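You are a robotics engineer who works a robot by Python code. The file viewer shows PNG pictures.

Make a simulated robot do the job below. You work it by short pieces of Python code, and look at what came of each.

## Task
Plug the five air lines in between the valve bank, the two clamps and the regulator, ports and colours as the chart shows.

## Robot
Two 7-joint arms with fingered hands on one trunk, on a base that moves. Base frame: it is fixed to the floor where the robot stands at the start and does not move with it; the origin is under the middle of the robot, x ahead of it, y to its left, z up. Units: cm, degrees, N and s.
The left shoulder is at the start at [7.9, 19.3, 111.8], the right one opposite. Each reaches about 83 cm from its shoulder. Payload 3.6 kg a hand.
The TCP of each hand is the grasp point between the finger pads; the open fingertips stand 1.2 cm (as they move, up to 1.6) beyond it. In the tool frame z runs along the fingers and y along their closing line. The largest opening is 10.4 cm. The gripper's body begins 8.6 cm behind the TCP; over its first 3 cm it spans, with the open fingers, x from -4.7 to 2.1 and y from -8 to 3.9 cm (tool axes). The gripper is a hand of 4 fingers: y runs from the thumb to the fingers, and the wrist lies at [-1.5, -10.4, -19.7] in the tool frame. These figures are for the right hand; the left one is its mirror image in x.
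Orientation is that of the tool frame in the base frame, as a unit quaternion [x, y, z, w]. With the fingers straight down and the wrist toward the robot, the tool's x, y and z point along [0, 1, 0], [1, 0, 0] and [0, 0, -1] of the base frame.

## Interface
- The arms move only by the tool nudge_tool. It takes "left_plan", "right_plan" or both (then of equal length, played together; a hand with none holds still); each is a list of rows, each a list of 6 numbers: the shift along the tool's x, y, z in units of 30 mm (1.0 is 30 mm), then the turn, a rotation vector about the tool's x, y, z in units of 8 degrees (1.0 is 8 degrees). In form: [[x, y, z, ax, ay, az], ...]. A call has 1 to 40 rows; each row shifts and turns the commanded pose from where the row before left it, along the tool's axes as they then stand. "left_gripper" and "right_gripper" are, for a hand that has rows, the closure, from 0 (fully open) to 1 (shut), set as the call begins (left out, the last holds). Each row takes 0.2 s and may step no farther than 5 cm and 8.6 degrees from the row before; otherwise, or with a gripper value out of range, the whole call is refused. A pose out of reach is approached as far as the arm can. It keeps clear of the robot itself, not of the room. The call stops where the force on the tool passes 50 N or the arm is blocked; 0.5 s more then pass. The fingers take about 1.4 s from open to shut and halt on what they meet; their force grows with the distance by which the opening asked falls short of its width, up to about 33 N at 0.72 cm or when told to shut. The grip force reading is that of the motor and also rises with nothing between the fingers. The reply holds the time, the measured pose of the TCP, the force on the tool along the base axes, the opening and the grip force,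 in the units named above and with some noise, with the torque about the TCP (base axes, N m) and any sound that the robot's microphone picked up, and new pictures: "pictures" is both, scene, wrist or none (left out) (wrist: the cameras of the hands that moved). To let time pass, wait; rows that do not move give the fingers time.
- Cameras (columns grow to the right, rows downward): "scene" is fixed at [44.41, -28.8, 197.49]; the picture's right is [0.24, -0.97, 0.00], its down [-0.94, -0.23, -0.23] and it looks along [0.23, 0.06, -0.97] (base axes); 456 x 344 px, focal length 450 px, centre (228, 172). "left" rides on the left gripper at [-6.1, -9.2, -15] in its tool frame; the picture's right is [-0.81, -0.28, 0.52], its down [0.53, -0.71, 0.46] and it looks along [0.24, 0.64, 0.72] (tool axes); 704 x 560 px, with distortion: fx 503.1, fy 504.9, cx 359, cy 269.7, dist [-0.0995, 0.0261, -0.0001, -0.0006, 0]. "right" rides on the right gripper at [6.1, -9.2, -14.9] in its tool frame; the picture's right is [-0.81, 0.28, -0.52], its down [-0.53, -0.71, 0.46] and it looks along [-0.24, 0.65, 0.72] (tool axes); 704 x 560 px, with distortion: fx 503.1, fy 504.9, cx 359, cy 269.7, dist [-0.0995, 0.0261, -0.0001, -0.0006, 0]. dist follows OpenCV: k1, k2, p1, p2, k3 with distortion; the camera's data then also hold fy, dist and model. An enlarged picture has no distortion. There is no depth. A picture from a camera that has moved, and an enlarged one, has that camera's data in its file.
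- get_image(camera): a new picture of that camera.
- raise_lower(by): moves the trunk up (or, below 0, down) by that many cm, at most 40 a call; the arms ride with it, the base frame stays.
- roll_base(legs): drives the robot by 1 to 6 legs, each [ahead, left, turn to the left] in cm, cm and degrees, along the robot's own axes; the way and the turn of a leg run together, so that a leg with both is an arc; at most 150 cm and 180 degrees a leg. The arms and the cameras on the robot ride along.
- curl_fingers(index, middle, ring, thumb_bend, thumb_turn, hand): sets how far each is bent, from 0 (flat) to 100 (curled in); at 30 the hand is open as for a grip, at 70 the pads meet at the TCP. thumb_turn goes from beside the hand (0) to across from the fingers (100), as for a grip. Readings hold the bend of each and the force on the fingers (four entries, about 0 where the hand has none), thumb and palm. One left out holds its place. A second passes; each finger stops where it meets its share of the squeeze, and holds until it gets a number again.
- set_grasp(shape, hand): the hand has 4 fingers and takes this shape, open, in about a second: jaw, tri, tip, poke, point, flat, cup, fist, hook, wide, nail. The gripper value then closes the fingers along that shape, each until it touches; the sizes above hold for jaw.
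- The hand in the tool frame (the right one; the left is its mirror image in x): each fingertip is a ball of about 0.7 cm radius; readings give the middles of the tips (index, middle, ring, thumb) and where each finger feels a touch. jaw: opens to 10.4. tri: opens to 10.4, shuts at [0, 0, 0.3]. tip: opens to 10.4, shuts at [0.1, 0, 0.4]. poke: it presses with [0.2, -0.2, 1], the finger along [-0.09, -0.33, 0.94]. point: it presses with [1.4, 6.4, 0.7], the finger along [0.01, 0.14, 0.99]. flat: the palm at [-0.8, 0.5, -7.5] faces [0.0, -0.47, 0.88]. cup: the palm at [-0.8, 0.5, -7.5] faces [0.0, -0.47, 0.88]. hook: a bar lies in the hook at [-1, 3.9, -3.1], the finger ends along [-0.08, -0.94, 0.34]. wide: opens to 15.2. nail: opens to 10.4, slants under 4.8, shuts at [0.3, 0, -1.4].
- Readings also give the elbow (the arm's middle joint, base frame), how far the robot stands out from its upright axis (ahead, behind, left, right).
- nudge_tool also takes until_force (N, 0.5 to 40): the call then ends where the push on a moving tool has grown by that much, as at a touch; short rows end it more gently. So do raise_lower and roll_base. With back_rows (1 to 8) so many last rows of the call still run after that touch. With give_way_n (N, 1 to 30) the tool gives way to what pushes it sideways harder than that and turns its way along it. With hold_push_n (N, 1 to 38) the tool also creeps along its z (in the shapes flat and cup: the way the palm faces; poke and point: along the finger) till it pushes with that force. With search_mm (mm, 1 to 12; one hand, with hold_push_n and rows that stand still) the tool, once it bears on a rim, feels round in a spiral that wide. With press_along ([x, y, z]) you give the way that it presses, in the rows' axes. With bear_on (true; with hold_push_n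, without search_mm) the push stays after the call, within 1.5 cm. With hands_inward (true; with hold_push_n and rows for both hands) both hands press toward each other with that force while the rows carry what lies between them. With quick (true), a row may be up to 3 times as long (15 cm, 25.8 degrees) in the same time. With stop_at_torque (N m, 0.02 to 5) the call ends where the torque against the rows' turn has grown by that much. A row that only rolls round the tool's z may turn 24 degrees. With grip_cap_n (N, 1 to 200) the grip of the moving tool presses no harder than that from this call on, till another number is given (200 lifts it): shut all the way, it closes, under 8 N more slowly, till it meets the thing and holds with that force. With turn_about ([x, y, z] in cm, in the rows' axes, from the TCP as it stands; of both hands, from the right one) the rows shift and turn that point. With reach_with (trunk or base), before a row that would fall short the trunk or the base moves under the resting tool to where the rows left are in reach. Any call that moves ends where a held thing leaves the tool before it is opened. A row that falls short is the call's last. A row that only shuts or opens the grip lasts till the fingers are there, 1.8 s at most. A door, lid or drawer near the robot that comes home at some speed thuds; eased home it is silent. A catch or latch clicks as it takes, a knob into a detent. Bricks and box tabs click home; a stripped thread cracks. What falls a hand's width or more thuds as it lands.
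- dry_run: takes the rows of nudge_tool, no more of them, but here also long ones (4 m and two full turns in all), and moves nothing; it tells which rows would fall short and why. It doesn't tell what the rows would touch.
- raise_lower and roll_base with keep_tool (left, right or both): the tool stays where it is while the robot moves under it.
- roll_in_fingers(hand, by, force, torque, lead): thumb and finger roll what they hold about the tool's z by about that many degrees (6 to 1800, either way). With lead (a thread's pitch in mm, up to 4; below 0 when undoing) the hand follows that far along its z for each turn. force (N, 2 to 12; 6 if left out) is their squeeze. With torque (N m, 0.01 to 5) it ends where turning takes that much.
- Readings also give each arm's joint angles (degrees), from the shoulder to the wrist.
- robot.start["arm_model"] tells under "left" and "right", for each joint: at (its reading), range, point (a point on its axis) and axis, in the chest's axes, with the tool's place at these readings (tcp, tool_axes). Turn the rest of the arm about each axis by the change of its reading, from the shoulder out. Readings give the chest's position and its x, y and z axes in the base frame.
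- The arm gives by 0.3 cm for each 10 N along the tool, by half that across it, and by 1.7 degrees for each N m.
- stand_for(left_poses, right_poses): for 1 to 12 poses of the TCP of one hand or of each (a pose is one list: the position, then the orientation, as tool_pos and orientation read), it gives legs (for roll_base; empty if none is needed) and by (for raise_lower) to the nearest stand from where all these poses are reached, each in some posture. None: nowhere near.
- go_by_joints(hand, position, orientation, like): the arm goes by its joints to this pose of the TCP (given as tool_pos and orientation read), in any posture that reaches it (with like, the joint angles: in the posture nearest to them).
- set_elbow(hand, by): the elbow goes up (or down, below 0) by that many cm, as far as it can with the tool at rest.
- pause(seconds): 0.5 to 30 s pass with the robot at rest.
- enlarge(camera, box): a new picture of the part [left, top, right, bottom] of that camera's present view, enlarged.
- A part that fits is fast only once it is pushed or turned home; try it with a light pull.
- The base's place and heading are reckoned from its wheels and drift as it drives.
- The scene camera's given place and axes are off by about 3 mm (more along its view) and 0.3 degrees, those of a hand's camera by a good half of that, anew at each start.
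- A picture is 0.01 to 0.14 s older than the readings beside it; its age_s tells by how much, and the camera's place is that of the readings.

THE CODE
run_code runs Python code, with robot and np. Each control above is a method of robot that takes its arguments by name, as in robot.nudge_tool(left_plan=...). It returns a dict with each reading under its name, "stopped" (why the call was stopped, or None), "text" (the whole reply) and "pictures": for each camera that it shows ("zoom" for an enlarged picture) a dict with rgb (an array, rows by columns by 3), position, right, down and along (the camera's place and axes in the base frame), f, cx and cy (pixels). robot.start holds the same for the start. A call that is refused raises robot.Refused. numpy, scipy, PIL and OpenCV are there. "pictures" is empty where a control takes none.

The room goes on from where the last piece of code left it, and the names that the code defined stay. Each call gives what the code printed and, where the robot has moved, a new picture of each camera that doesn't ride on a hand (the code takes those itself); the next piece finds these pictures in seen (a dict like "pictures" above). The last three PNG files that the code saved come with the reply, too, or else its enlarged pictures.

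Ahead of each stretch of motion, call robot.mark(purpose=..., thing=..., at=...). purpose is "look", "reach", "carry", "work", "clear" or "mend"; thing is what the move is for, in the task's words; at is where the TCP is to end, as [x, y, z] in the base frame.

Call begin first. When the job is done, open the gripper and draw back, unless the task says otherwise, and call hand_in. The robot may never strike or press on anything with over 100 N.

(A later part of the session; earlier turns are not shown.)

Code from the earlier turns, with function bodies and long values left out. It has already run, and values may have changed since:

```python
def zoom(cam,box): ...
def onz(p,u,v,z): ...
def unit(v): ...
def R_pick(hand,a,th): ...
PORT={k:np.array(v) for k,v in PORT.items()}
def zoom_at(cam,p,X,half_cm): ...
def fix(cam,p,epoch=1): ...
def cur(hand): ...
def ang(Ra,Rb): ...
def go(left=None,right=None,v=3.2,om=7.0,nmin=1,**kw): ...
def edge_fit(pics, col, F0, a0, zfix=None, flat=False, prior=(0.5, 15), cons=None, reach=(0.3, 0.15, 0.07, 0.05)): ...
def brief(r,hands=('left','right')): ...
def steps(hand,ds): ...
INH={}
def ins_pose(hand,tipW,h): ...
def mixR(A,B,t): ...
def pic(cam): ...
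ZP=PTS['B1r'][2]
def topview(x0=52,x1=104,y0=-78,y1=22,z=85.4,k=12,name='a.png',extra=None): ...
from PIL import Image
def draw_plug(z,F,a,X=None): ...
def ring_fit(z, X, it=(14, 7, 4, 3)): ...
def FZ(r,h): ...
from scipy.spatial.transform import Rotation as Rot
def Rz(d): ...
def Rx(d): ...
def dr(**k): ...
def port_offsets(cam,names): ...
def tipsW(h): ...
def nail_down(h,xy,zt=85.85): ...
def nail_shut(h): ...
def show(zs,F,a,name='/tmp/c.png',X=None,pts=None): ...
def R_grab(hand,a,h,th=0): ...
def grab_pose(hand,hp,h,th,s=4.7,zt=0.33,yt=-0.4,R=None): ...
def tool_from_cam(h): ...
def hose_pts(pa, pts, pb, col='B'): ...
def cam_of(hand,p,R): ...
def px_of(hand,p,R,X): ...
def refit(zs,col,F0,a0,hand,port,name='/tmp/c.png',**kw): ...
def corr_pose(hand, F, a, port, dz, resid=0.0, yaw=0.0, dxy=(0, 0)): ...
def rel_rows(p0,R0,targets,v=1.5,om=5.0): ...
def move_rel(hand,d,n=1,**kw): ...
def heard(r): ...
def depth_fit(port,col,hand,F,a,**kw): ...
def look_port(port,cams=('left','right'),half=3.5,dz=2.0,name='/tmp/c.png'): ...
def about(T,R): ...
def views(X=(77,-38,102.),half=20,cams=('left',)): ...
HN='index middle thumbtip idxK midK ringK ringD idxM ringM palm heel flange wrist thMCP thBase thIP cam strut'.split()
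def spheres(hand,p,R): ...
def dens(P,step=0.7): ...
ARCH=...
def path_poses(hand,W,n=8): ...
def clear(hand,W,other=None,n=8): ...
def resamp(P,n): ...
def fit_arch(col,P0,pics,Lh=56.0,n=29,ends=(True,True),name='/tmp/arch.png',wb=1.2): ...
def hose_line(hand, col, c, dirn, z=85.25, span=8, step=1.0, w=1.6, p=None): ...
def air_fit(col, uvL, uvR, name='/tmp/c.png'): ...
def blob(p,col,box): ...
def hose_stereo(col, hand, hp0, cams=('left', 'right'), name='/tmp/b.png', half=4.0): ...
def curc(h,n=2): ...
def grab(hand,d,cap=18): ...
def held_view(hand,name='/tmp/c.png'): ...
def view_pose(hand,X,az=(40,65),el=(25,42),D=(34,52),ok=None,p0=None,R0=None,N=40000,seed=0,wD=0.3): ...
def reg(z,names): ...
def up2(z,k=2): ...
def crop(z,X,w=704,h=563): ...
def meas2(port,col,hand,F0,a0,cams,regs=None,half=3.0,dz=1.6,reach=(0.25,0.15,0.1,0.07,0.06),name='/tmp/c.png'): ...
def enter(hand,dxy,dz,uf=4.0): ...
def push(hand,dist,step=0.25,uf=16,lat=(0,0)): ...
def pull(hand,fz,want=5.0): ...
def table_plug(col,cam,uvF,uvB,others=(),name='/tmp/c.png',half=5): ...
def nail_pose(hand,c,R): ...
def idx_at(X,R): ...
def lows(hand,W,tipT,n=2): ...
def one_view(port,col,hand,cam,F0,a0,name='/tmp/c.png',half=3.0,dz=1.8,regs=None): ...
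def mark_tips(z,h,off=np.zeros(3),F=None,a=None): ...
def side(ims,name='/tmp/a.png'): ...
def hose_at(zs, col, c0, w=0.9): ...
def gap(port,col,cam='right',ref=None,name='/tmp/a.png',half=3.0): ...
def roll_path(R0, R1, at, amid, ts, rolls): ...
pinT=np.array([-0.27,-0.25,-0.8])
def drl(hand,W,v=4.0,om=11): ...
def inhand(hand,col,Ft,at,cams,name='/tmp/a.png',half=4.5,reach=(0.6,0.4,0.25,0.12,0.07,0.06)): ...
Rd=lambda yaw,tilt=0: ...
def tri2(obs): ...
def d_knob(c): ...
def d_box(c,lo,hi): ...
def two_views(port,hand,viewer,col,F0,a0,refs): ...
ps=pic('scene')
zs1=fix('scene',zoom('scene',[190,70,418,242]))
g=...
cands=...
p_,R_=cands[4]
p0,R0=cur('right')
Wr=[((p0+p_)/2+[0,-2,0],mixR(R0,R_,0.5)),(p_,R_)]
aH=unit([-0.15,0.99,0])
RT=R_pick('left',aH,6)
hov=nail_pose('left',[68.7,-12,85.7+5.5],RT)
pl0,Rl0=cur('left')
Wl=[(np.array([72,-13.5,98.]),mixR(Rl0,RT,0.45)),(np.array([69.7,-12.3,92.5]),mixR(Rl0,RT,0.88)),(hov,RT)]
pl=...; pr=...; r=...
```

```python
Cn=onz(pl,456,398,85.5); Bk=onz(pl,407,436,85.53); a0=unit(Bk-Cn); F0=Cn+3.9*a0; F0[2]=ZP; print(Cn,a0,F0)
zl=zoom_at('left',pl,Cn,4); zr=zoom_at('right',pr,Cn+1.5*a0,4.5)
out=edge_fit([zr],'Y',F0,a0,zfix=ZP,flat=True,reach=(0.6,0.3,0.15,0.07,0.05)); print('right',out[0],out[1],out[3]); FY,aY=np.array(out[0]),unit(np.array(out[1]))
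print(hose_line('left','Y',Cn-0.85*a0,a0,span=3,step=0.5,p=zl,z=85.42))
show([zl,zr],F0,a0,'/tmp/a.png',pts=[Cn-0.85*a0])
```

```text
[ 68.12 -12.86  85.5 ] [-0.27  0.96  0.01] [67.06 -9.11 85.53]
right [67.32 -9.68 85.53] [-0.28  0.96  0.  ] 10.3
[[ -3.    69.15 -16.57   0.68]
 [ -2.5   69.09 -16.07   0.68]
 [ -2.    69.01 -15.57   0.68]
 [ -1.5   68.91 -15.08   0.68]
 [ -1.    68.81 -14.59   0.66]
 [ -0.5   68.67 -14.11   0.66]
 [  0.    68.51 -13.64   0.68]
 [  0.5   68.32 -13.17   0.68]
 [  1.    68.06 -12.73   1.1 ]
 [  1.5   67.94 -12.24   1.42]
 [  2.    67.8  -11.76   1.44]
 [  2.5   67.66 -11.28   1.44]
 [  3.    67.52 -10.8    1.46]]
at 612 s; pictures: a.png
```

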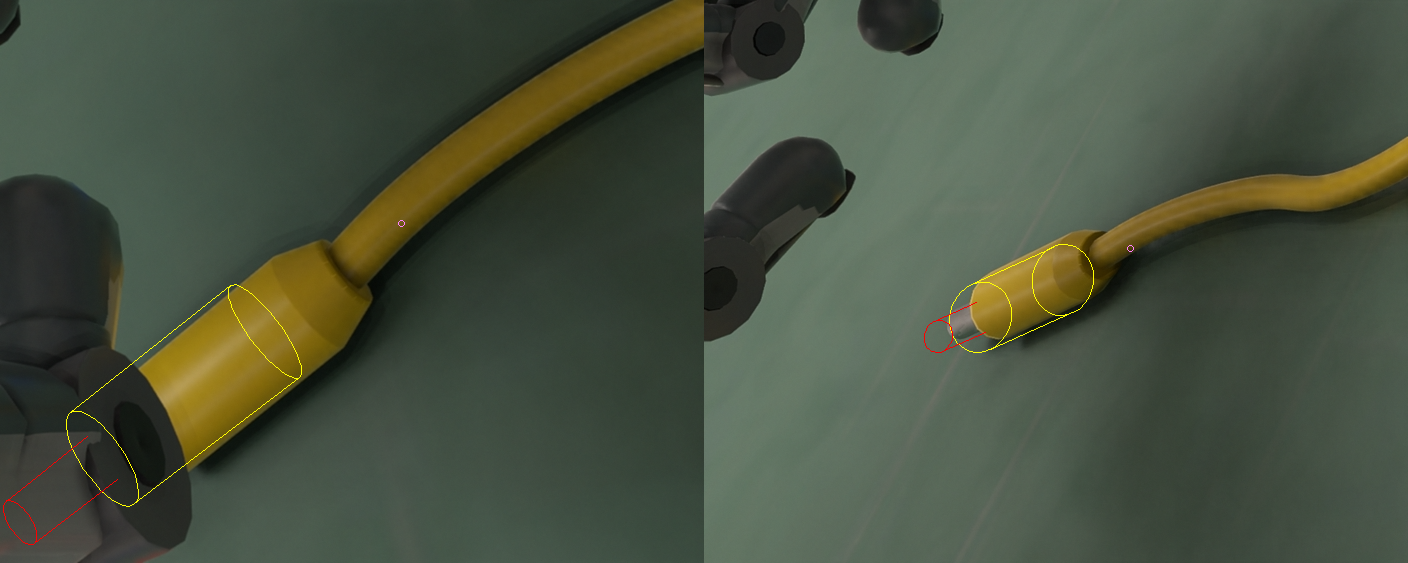

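```python
aH=unit([-0.3,0.954,0]); RT=R_pick('left',aH,6); CPy=np.array([68.6,-13.78,85.7])
r=go(left=[(nail_pose('left',CPy+[0,0,2.2],RT),RT)],v=1.2,om=3)
r=nail_down('left',CPy[:2],zt=85.7)
z1=zoom('left',[264,260,504,451])
if r['stopped']:
    r=nail_shut('left'); z2=zoom('left',[264,260,504,451]); zr=zoom_at('right',pic('right'),CPy+[0,1,0],4)
    side([Image.fromarray(z1['rgb']),Image.fromarray(z2['rgb'])],'/tmp/b.png'); side([Image.fromarray(zr['rgb'])])
```

```text
stopped: None t 613.5 []
  left [68.64, -13.59, 86.65] [0.592, 0.804, 0.031, -0.042] F [-0.3, -0.4, -0.7]  T [0.01, 0.0, 0.01] open 1.83 grip 0.1 q [105.0, 56.1, -109.6, 119.4, 32.8, -75.7, 95.2] elb [46.28, 6.67, 117.82]
   left err [ 0.16 -0.2   0.06] 0.19 rows 7
stopped: stopped in row 6 (left hand): the force on the tool changed by as much as was asked; the commanded pose now lies on the row's line, as far along as the tool got t 615.5 []
  left [68.41, -13.2, 84.5] [0.592, 0.804, 0.031, -0.042] F [0.0, 0.3, 0.7]  T [-0.03, 0.0, -0.03] open 1.82 grip 0.1 q [101.7, 55.4, -110.0, 117.2, 29.7, -73.9, 96.5] elb [46.17, 6.42, 116.3]
  left index [ 70.08 -13.14  85.87] thumb [ 66.86 -14.11  86.  ] touch [array([ 69.81, -13.52,  85.05])]
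stopped: None t 617.4 []
  left [68.46, -13.18, 84.54] [0.592, 0.804, 0.031, -0.042] F [0.1, 0.2, 3.0] [0.77, 0.49, 2.65] T [-0.01, -0.04, 0.01] open 0.11 grip 5.3 q [101.8, 55.4, -110.0, 117.2, 29.7, -73.9, 96.4] elb [46.17, 6.42, 116.3]
  left index [ 69.16 -13.48  85.8 ] thumb [ 67.59 -13.93  86.03] touch [array([ 69.58, -13.61,  85.02])]
[[-0.36, 0.58, -1.3], [0.77, -0.35, -5.22], [2.49, -0.71, -6.06], [-0.3, -1.05, -1.53]]
at 617 s; pictures: scene, b.png, a.png
```

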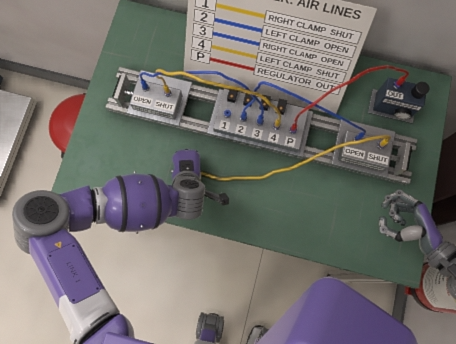

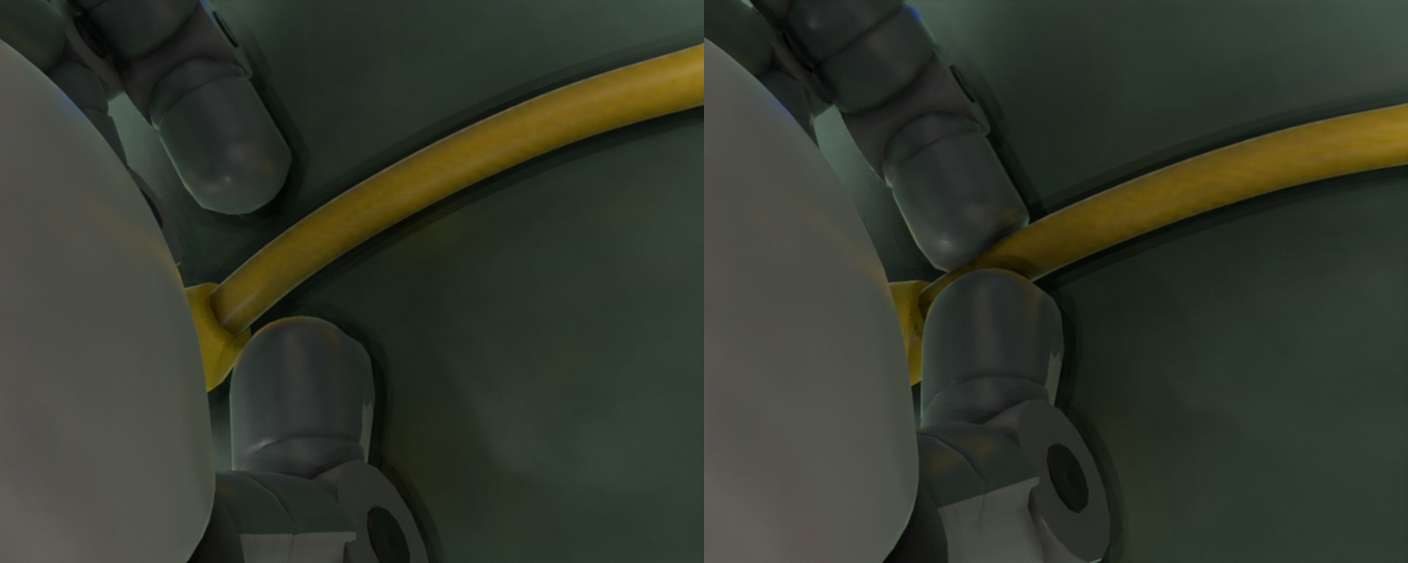

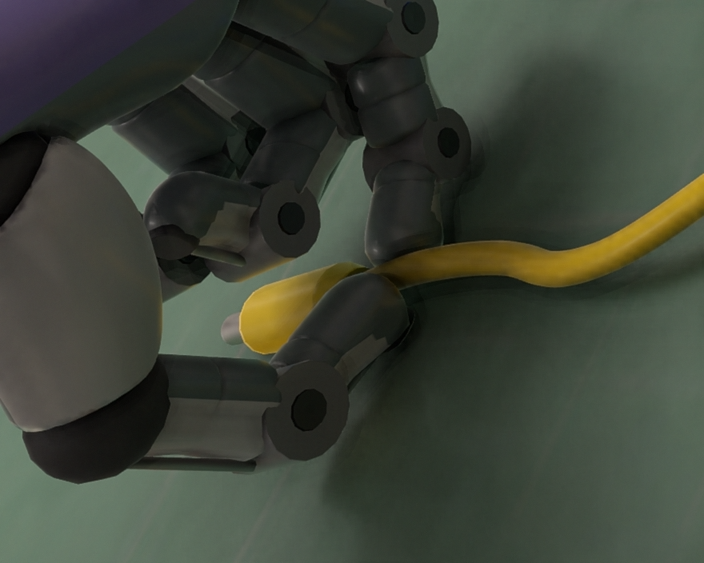

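```python
INH['left']=(np.array([4.35,-0.25,-0.4]),unit([0.995,0,0.1])); FtY,atY=INH['left']; pI,RI=ins_pose('left',PORT['1']+[0,0,2.4],22)
robot.mark(purpose='carry',thing='last yellow air line, plug to port 1',at=[float(x) for x in pI])
r=robot.nudge_tool(left_plan=steps('left',[[0.1,-0.1,0.8]]*5),grip_cap_n=20); brief(r,('left',)); print(r['left_fingertips'])
p0,R0=cur('left')
zr=zoom_at('right',pic('right'),p0+[0,1,0],4); side([Image.fromarray(zoom('left',[264,260,504,451])['rgb']),draw_plug(zr,p0+R0@FtY,R0@atY)])
Rs=roll_path(R0,RI,atY,unit([-0.12,0.7,-0.7]),[0.15,0.45,0.78,0.97],[0.1,0.4,0.75,0.95])
pins=[np.array(v) for v in([70.5,-15,94],[74,-16.5,98.7],[77.5,-18,100.8],[80.5,-18.3,101.2])]
Wc=[(q-R@pinT,R) for q,R in zip(pins,Rs)]+[(pI,RI)]
for p,R in Wc: 
    w=p+R@[1.5,-10.4,-19.7]; print(p,'tip',p+R@(FtY+1.4*atY),'wrist',w,'d %.0f'%np.linalg.norm(w-[28.3,-17.5,111.8]),'cam',p+R@[-6.1,-9.6,-15.8],'z',R[:,2])
drl('left',Wc+[(pI-[0,0,5],RI)]); _=clear('left',Wc+[(pI-[0,0,4],RI)])
```

```text
stopped: None t 618.8 []
  left [68.91, -13.78, 88.48] [0.593, 0.804, 0.03, -0.043] F [0.6, 0.5, 0.3]  T [0.01, 0.01, -0.02] open 0.03 grip 9.1 q [105.5, 56.5, -106.8, 120.4, 35.0, -77.6, 93.0] elb [46.23, 6.58, 117.88]
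[[-0.41, 0.55, -1.31], [0.84, -0.26, -5.97], [2.42, -0.47, -6.58], [-0.31, -0.96, -1.57]]
roll -56.36246386412799
[ 70.78 -14.77  93.2 ] tip [69.04 -9.33 92.53] wrist [ 57.76 -13.72 111.31] d 30 cam [ 60.99 -21.24 108.73] z [ 0.14 -0.12 -0.98]
[ 74.56 -16.52  98.02] tip [ 73.15 -11.95  94.82] wrist [ 55.66 -11.31 108.69] d 28 cam [ 59.69 -18.68 110.4 ] z [ 0.5  -0.43 -0.75]
[ 78.25 -18.1  100.35] tip [ 77.17 -15.74  95.21] wrist [ 56.24 -15.48 103.01] d 29 cam [ 60.77 -20.02 108.7 ] z [ 0.79 -0.5  -0.35]
[ 81.3  -18.38 100.84] tip [ 80.41 -17.94  95.17] wrist [ 59.01 -19.55 101.38] d 32 cam [ 63.6  -21.17 108.45] z [ 0.9  -0.41 -0.13]
[ 84.61 -19.32 100.76] tip [ 83.74 -19.24  95.07] wrist [ 62.4  -21.57 101.23] d 36 cam [ 67.   -22.56 108.4 ] z [ 0.92 -0.37 -0.1 ]
rows at waypoints [2, 5, 9, 11, 12, 14] DRY: every row is in reach
left fingertips at the last pose, as now bent (base frame): [[83.7, -18.3, 96.2], [79.0, -17.3, 95.4], [78.2, -17.1, 93.8], [82.9, -19.6, 96.1]]
CLEAR left {'B1': (4.3, 'thIP', 5.0, [84.0, -27.0, 103.0]), 'Y2': (7.0, 'idxK', 3.0, [80.0, -12.0, 112.0]), 'B2': (1.4, 'thumbtip', 6.0, [83.0, -24.0, 97.0]), 'R': (11.9, 'thIP', 5.0, [82.0, -35.0, 103.0]), 'Y1': (9.0, 'flange', 6.0, [71.0, -27.0, 86.0]), 'right': (29.6, 'wrist', 5.0, [65.0, -57.0, 100.0])}
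at 619 s; pictures: scene, a.png
```

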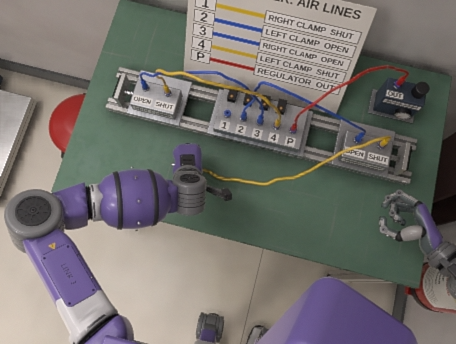

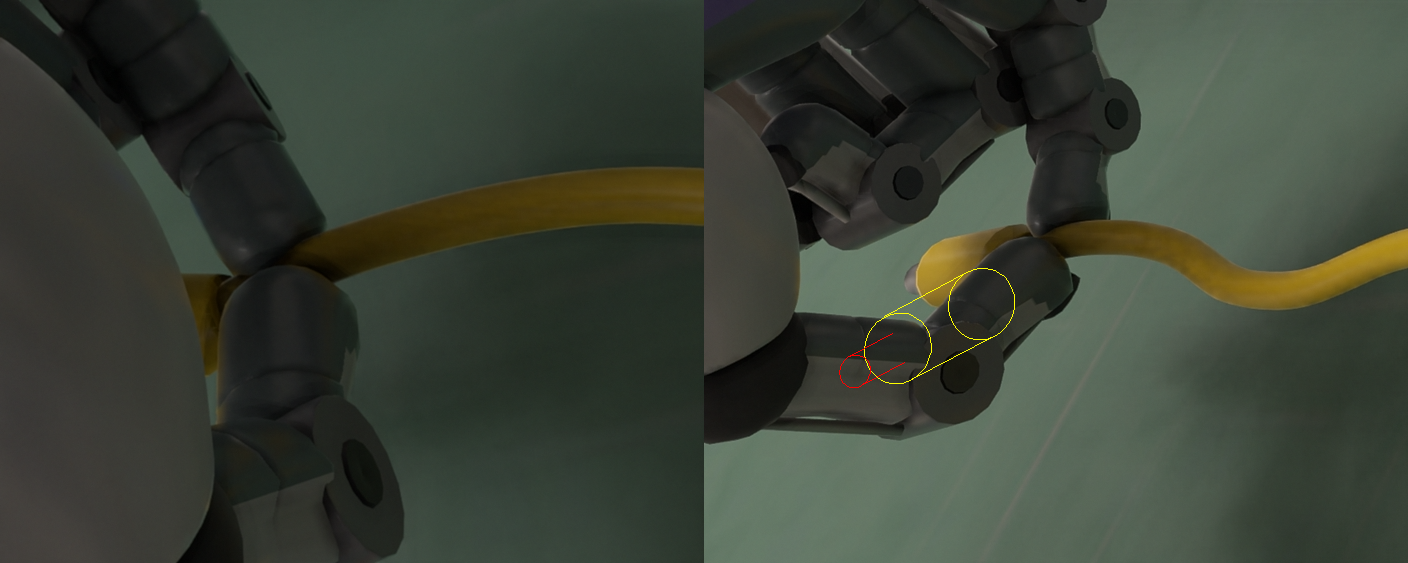

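```python
r=go(left=Wc[:3],v=2.0,om=6,until_force=4); print(r['left_fingertips'])
pl=pic('left'); pr=pic('right'); side([Image.fromarray(pl['rgb']),Image.fromarray(pr['rgb'])])
Image.fromarray(zoom('scene',[150,50,436,266])['rgb']).resize((1140,860),Image.BICUBIC).save('/tmp/b.png')
```

```text
stopped: None t 626.0 []
  left [78.23, -18.12, 100.22] [0.339, 0.748, -0.073, 0.566] F [-0.6, -0.3, -0.2]  T [0.01, -0.01, -0.01] open 0.03 grip 9.3 q [76.6, 60.4, -84.5, 120.4, -28.6, -66.0, 166.3] elb [41.44, 8.13, 111.16]
   left err [-0.02 -0.02 -0.13] 0.53 rows 17
[[-0.41, 0.55, -1.31], [0.84, -0.26, -5.97], [2.42, -0.47, -6.58], [-0.31, -0.96, -1.57]]
at 626 s; pictures: scene, a.png, b.png
```

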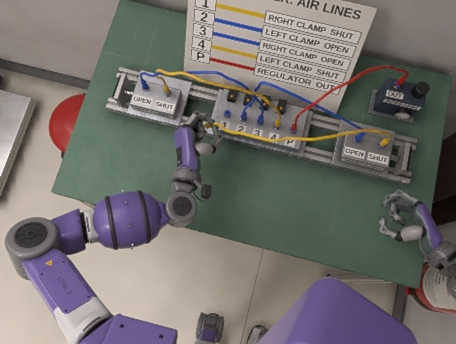

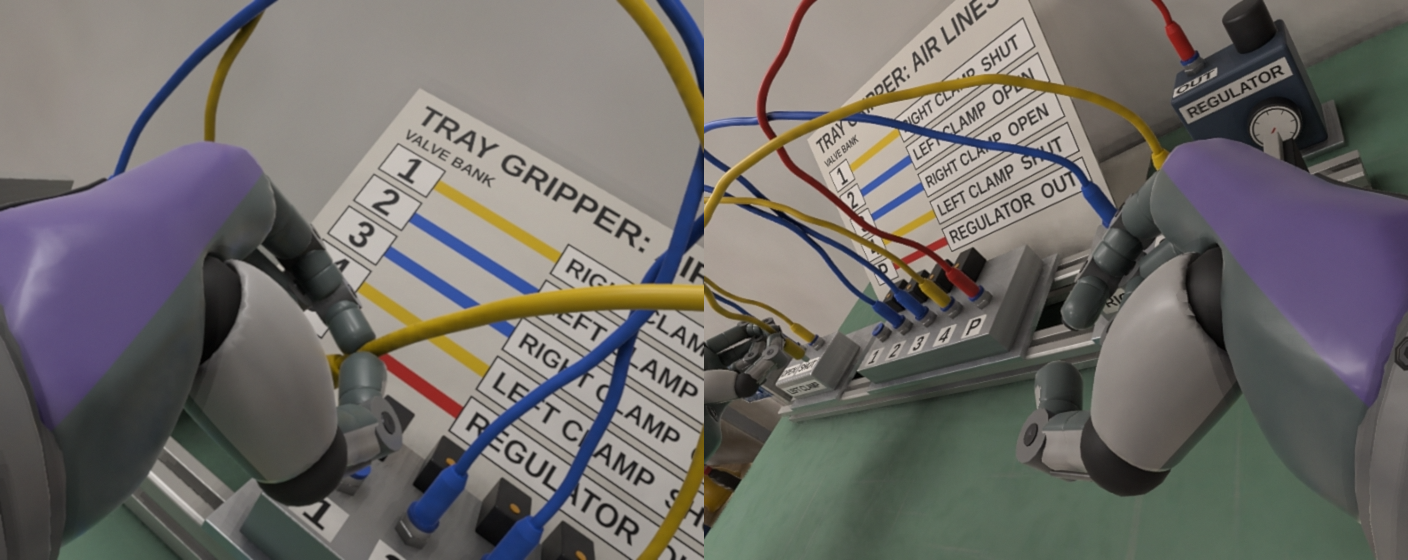

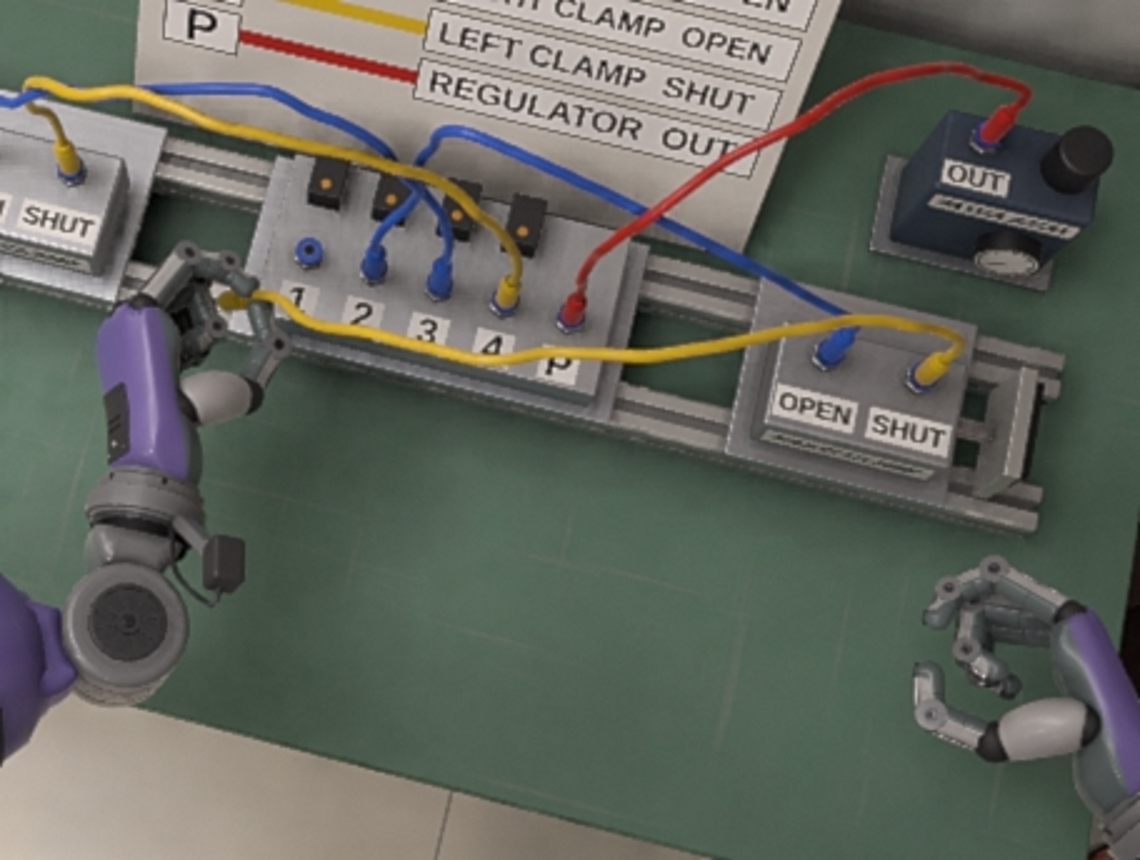

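```python
p,R=curc('left',2); F0=p+R@np.array([4.3,0.5,-0.4]); a0=R@unit([0.97,0.2,0.1])
zr=reg(zoom_at('right',pr,F0+[2.5,0,-1],6.5),['1']); 
zs=up2(zoom_at('scene',pic('scene'),F0+[2,0,0],2),3); zs=dict(zs); 
zs=reg(zs,['1']); SO1=zs['position']-np.array(zoom_at('scene',pic('scene'),F0,2)['position']); print(SO1)
zc=crop(zs,F0+[0,0,1])
side([draw_plug(zr,F0,a0,PORT['1']),draw_plug(zc,F0,a0,PORT['1'])]); side([Image.fromarray(zr['rgb']),Image.fromarray(zc['rgb'])],'/tmp/b.png')
```

```text
reg 1 [-0.25  0.14  0.01] grow -0.2 n 71 rms 0.29
  reg 1 [ 0.2  -0.16  0.06] grow -1.1 n 68 rms 0.80
[ 0.2  -0.16  0.06]
at 626 s; pictures: a.png, b.png
```

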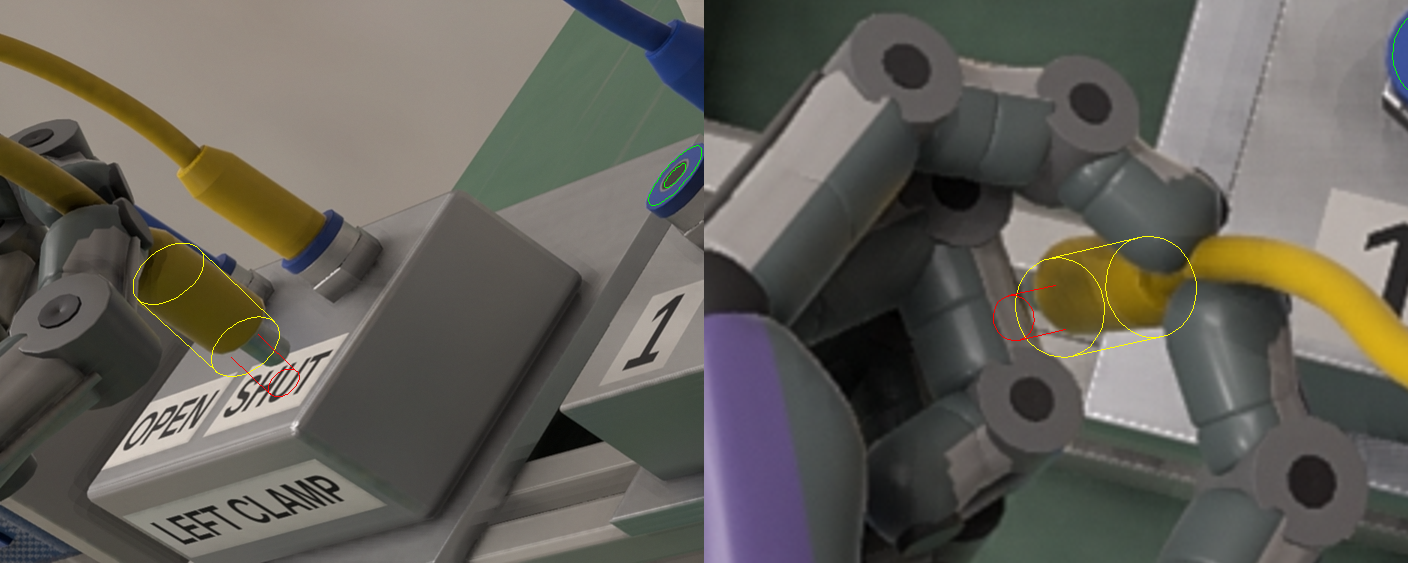

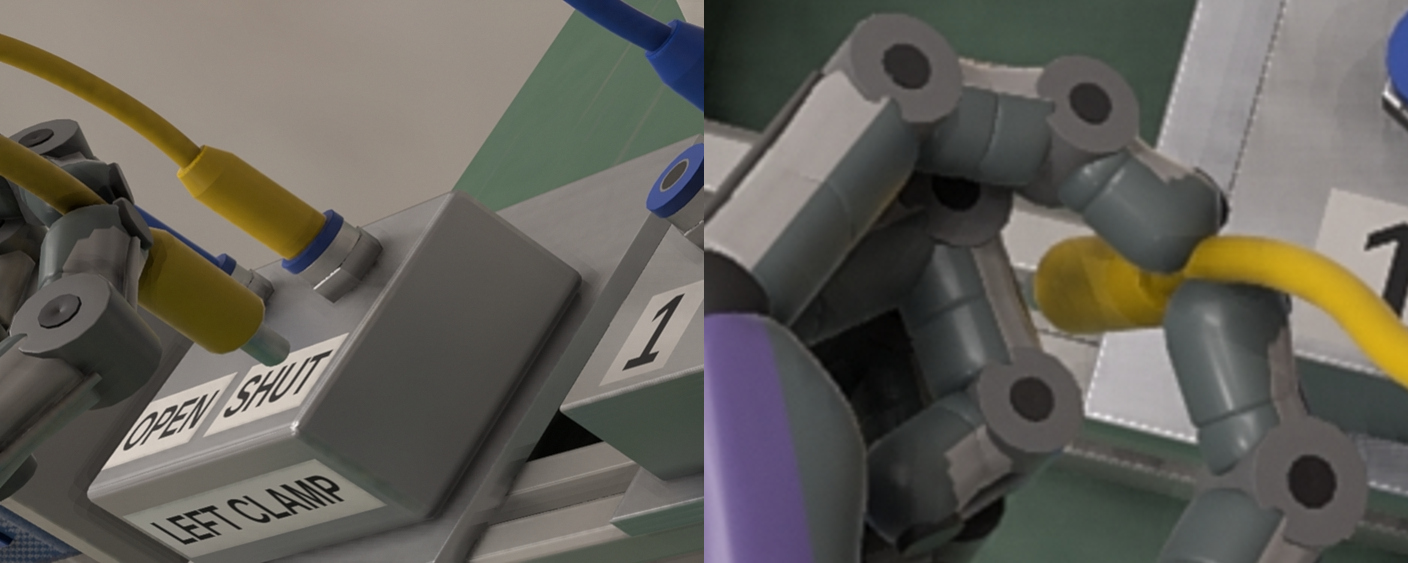

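```python
Tp=tri2([(zr,(274,352)),(zc,(343,288))]); Fa=tri2([(zr,(232,317)),(zc,(376,287))]); Ca=tri2([(zr,(140,246)),(zc,(461,281))]); print(Tp,Fa,Ca,np.linalg.norm(Tp-Ca))
a=unit(Tp-Ca); F=Fa; print(a,'inhand',R.T@(F-p),R.T@a)
for yaw,resid in((0,3),(5,3),(0,6)):
    (p0,R0),(p1,R1),(Fp,ap)=corr_pose('left',F,a,'1',1.5,resid=resid,yaw=yaw)
    C,rr=spheres('left',p1-[0,0,3.3],R1); print(yaw,resid,p1,ang(R0,R1),'z',R1[:,2],ap,{n:np.round(c,1).tolist() for n,c in zip(HN,C) if n in('ringK','ringD','ringM','heel','wrist','thIP','thMCP')})
    drl('left',[((p0+p1)/2+[0,0,0.7],mixR(R0,R1,0.7)),(p1,R1),(p1-[0,0,4.5],R1)],v=1.5,om=4)
```

```text
[ 77.95 -15.21  96.19] [ 77.76 -15.8   97.36] [ 77.34 -17.16  99.76] 4.11712743015603
[ 0.15  0.47 -0.87] inhand [ 3.64  0.56 -0.33] [0.96 0.21 0.19]
0 3 [ 84.59 -19.96  99.1 ] 26.780965589798758 z [ 0.76 -0.62 -0.21] [ 0.02  0.05 -1.  ] {'ringK': [82.9, -14.3, 93.5], 'ringD': [81.7, -16.7, 93.9], 'ringM': [79.6, -13.2, 94.2], 'heel': [74.2, -14.7, 97.4], 'wrist': [63.1, -16.0, 100.1], 'thMCP': [76.7, -20.8, 98.3], 'thIP': [80.2, -21.8, 97.2]}
rows at waypoints [5, 8, 11] DRY: every row is in reach
left fingertips at the last pose, as now bent (base frame): [[84.0, -18.7, 95.2], [79.8, -16.5, 95.1], [78.7, -16.1, 93.6], [83.0, -19.8, 95.4]]
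5 3 [ 84.65 -19.88  99.1 ] 27.23533059723532 z [ 0.81 -0.55 -0.21] [ 0.01  0.05 -1.  ] {'ringK': [82.5, -14.4, 93.5], 'ringD': [81.5, -16.9, 93.9], 'ringM': [79.1, -13.6, 94.2], 'heel': [73.8, -15.5, 97.4], 'wrist': [62.8, -17.8, 100.1], 'thMCP': [76.8, -21.4, 98.3], 'thIP': [80.4, -22.1, 97.2]}
rows at waypoints [5, 8, 11] DRY: every row is in reach
left fingertips at the last pose, as now bent (base frame): [[84.0, -18.7, 95.2], [79.6, -16.8, 95.1], [78.5, -16.6, 93.6], [83.0, -19.8, 95.4]]
0 6 [ 84.52 -20.21  99.07] 23.780965589798765 z [ 0.76 -0.61 -0.23] [ 0.03  0.1  -0.99] {'ringK': [82.8, -14.5, 93.7], 'ringD': [81.7, -16.8, 94.0], 'ringM': [79.6, -13.4, 94.4], 'heel': [74.1, -15.0, 97.5], 'wrist': [62.9, -16.4, 99.9], 'thMCP': [76.5, -21.2, 98.1], 'thIP': [80.1, -22.1, 97.0]}
rows at waypoints [5, 8, 11] DRY: every row is in reach
left fingertips at the last pose, as now bent (base frame): [[84.0, -19.0, 95.2], [79.7, -16.8, 95.2], [78.7, -16.3, 93.7], [82.9, -20.1, 95.3]]
at 626 s; pictures: scene
```

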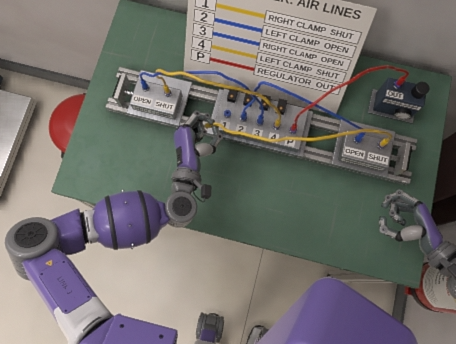

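```python
F=Fa+0.35*a
(p0,R0),(p1,R1),(Fp,ap)=corr_pose('left',F,a,'1',1.9,resid=3,yaw=13); print(p1,R1[:,2])
Wc=[((p0+p1)/2+[0,0,0.7],mixR(R0,R1,0.7)),(p1,R1)]
if drl('left',Wc+[(p1-[0,0,5],R1)],v=1.5,om=4):
    r=robot.nudge_tool(left_plan=rel_rows(p0,R0,Wc,v=0.9,om=4),until_force=4); brief(r,('left',)); print(r['left_fingertips'])
    F,a,zl2,zc=two_views('1','left','right','Y',Fp,ap,SO1); Image.open('/tmp/a.png').save('/tmp/b.png')
```

```text
[ 84.73 -19.77  99.85] [ 0.88 -0.43 -0.21]
rows at waypoints [6, 9, 13] DRY: every row is in reach
left fingertips at the last pose, as now bent (base frame): [[83.9, -18.7, 95.4], [79.3, -17.5, 95.3], [78.2, -17.4, 93.9], [83.1, -19.9, 95.6]]
stopped: None t 629.3 []
  left [84.84, -19.93, 99.55] [0.113, 0.768, -0.194, 0.6] F [-0.2, -0.2, -0.8]  T [0.0, -0.01, -0.03] open 0.03 grip 9.3 q [62.7, 41.2, -56.6, 107.3, -17.1, -67.8, 167.8] elb [43.73, 0.73, 102.76]
[[-0.41, 0.55, -1.31], [0.84, -0.26, -5.97], [2.42, -0.47, -6.58], [-0.31, -0.96, -1.57]]
  reg 1 [-0.25  0.13 -0.03] grow -0.4 n 87 rms 0.30
viewer only: tip-hole [ 0.09 -0.01  2.04] axis [ 0.04  0.03 -1.  ]
at 629 s; pictures: scene
```

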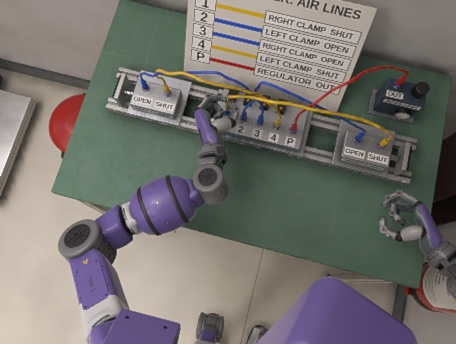

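View /tmp/a.png

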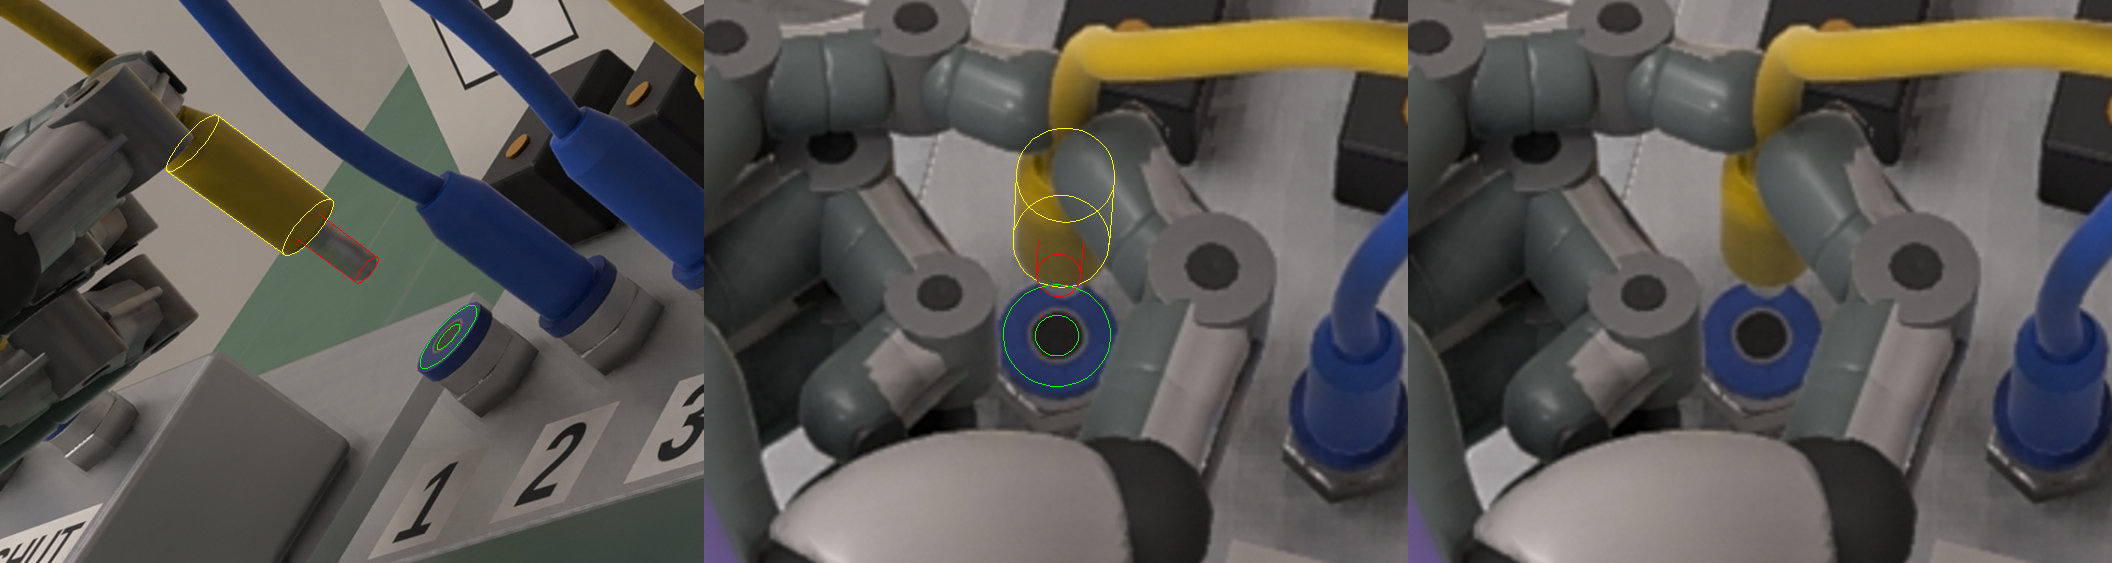

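```python
robot.mark(purpose='work',thing='last yellow air line, plug into port 1',at=[84.75,-19.9,96.0])
dv=np.array([-0.09,0.01,-1.65]); r=move_rel('left',dv,4,until_force=3); brief(r,('left',)); print(r['left_fingertips'])
F,a,zl2,zc=two_views('1','left','right','Y',F+dv,unit([0.03,-0.01,-1]),SO1)
zz=up2(crop(zc,PORT['1']+[0,0,1],w=300,h=280),2); side([draw_plug(zl2,F,a,PORT['1']),Image.fromarray(zz['rgb']),draw_plug(zz,F,a,PORT['1'])],'/tmp/c.png')
```

```text
stopped: None t 630.9 []
  left [84.79, -19.9, 98.11] [0.113, 0.768, -0.193, 0.6] F [-0.8, -0.5, -1.6]  T [0.02, 0.01, -0.03] open 0.03 grip 9.4 q [56.3, 37.9, -49.9, 105.8, -20.6, -64.7, 164.1] elb [42.61, -0.56, 100.63]
[[-0.41, 0.55, -1.31], [0.84, -0.26, -5.97], [2.42, -0.47, -6.58], [-0.31, -0.96, -1.57]]
  reg 1 [-0.26  0.14 -0.01] grow -0.4 n 90 rms 0.30
viewer only: tip-hole [-0.02  0.02  0.59] axis [ 0.02  0.   -1.  ]
at 631 s; pictures: scene, c.png
```

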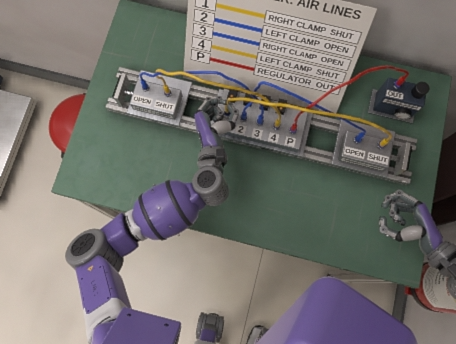

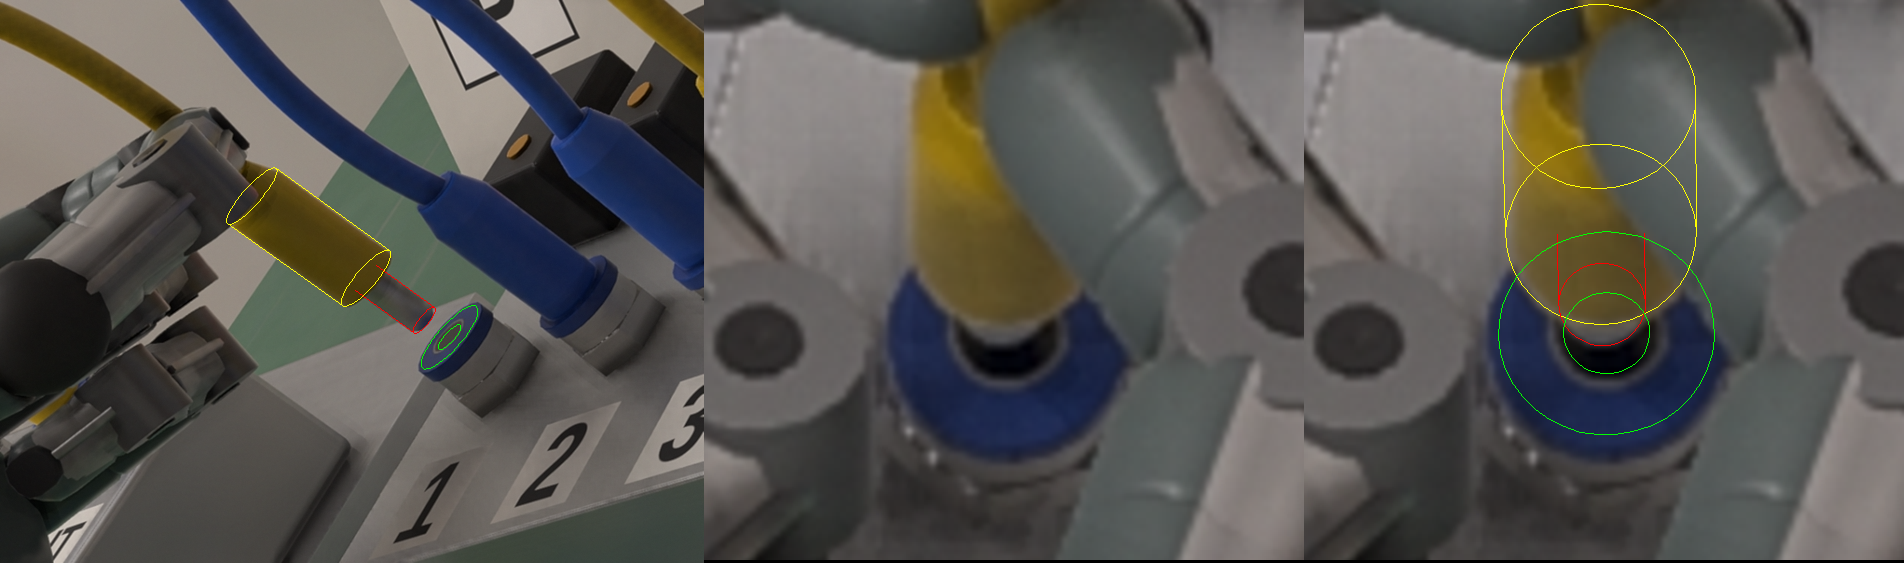

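```python
print(cur('left'))
print(cur('right'))
look_port('1',('right',))
```

```text
(array([ 84.79, -19.9 ,  98.11]), array([[-0.25,  0.41,  0.88],
       [-0.06,  0.9 , -0.43],
       [-0.97, -0.16, -0.21]]))
(array([ 66.36, -57.3 , 100.21]), array([[ 0.03,  1.  ,  0.03],
       [ 0.33, -0.04,  0.94],
       [ 0.94, -0.02, -0.33]]))
at 631 s; pictures: c.png
```

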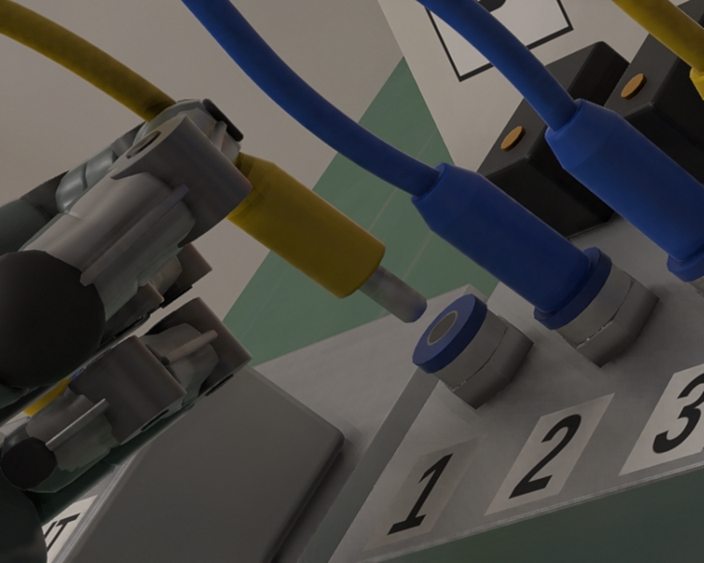

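```python
robot.mark(purpose='work',thing='yellow air line plug into valve bank port 1',at=[84.8,-19.9,96.0])
r,mv=enter('left',(0.02,-0.02),0.59)
look_port('1',('right',))
```

```text
stopped: stopped in row 7 (left hand): the force on the tool changed by as much as was asked; the commanded pose now lies on the row's line, as far along as the tool got t 632.7 []
  left [84.73, -19.93, 97.05] [0.113, 0.768, -0.193, 0.6] F [-1.0, -0.1, 2.0]  T [0.0, 0.03, -0.03] open 0.03 grip 16.7 q [49.7, 32.9, -41.3, 104.4, -23.7, -60.8, 158.0] elb [40.75, -2.25, 97.73]
[[-0.41, 0.55, -1.31], [0.84, -0.26, -5.97], [2.42, -0.47, -6.58], [-0.31, -0.96, -1.57]] [0.1, 0.0, 0.1, 0.0, 0.0, 0.1]
moved [-0.21 -0.08 -0.98]
at 633 s; pictures: scene, c.png
```

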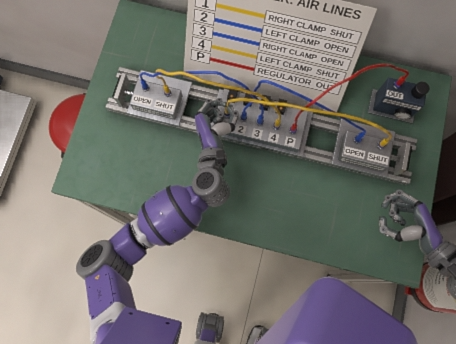

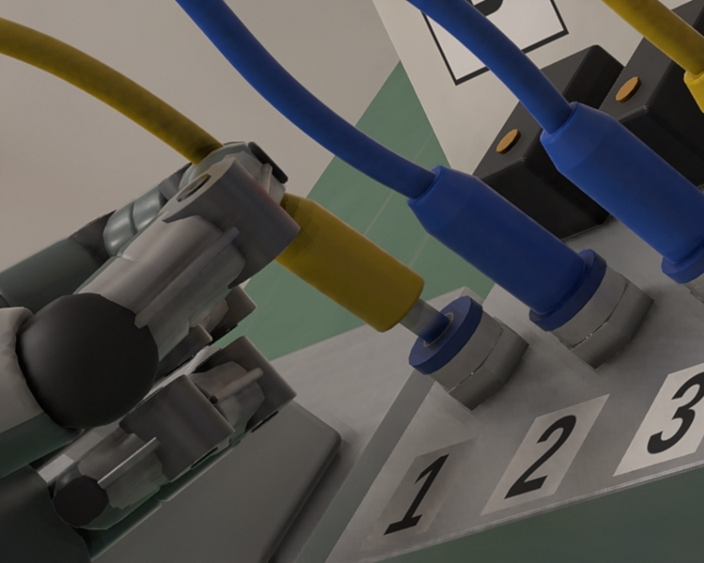

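```python
r=push('left',2.0)
look_port('1',('right',))
```

```text
stopped: None t 634.9 ['heard: snap']
  left [84.7, -19.89, 95.93] [0.115, 0.765, -0.192, 0.603] F [1.6, 0.9, 15.3] [1.6, 1.22, 14.75] T [0.08, 0.18, -0.03] open 0.02 grip 20.0 q [43.4, 26.0, -31.9, 102.4, -27.1, -54.9, 150.6] elb [38.49, -5.51, 95.24]
[[-0.36, 0.5, -1.37], [0.84, -0.26, -5.97], [2.42, -0.47, -6.58], [-0.31, -0.96, -1.57]] [4.8, 0.1, 0.1, 0.0, 0.4, 0.0]
at 635 s; pictures: scene, c.png
```

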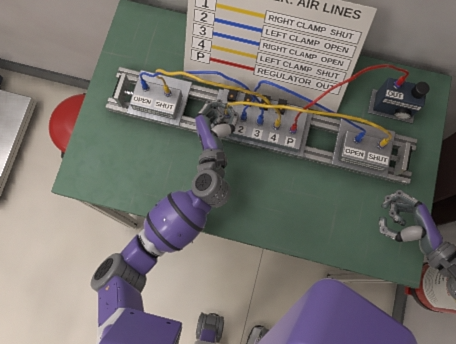

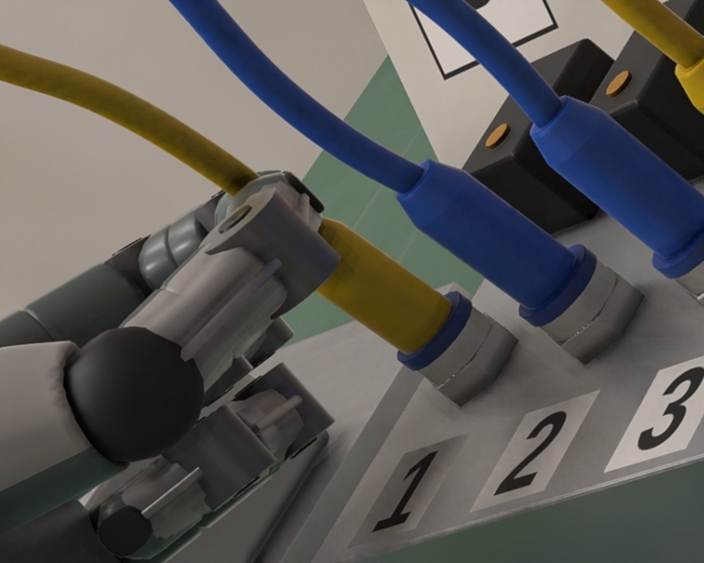

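```python
r=pull('left',14.75,want=2.5)
look_port('1',('right',))
```

```text
stopped: None t 636.4 []
  left [84.93, -19.8, 96.23] [0.113, 0.768, -0.193, 0.6] F [0.0, -0.3, -2.8] [-0.19, 0.02, -2.53] T [0.0, -0.04, -0.04] open 0.0 grip 19.9 q [43.7, 26.0, -31.6, 103.2, -25.9, -56.0, 149.5] elb [38.99, -5.33, 95.36]
at 636 s; pictures: scene, c.png
```

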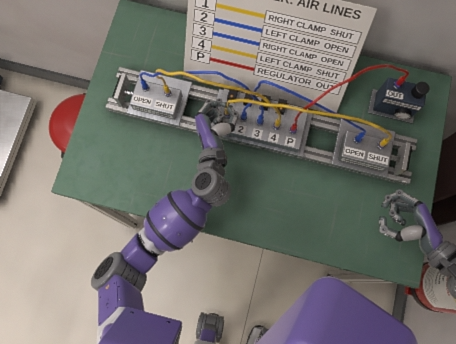

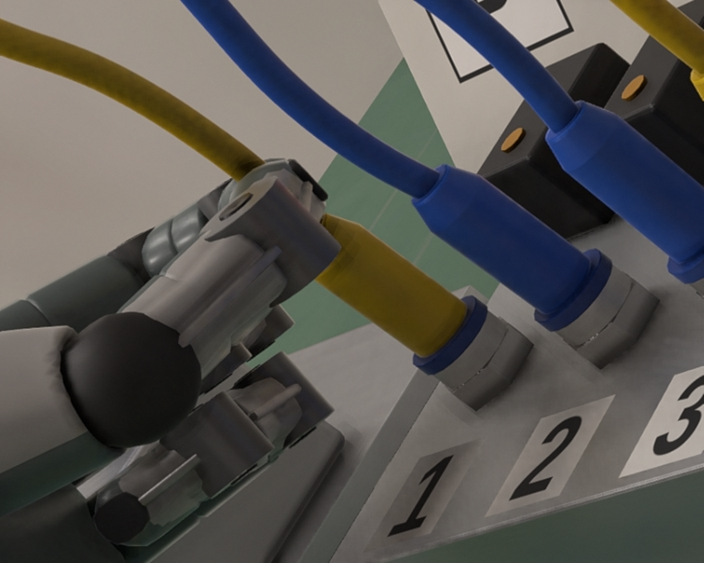

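```python
r=pull('left',-2.5,want=4.5)
zs=look_port('1',('left','right'),half=5,dz=3)
pl=pic('left'); Image.fromarray(pl['rgb']).save('/tmp/l.png')
pr=pic('right'); Image.fromarray(pr['rgb']).save('/tmp/r.png')
```

```text
stopped: None t 637.5 []
  left [84.91, -19.84, 96.31] [0.113, 0.767, -0.194, 0.601] F [0.5, -1.3, -7.1] [-0.11, -0.25, -5.8] T [0.0, -0.09, -0.01] open 0.0 grip 19.8 q [43.7, 26.1, -31.5, 103.5, -25.8, -56.0, 149.3] elb [38.99, -5.33, 95.36]
at 638 s; pictures: scene, c.png, l.png, r.png
```

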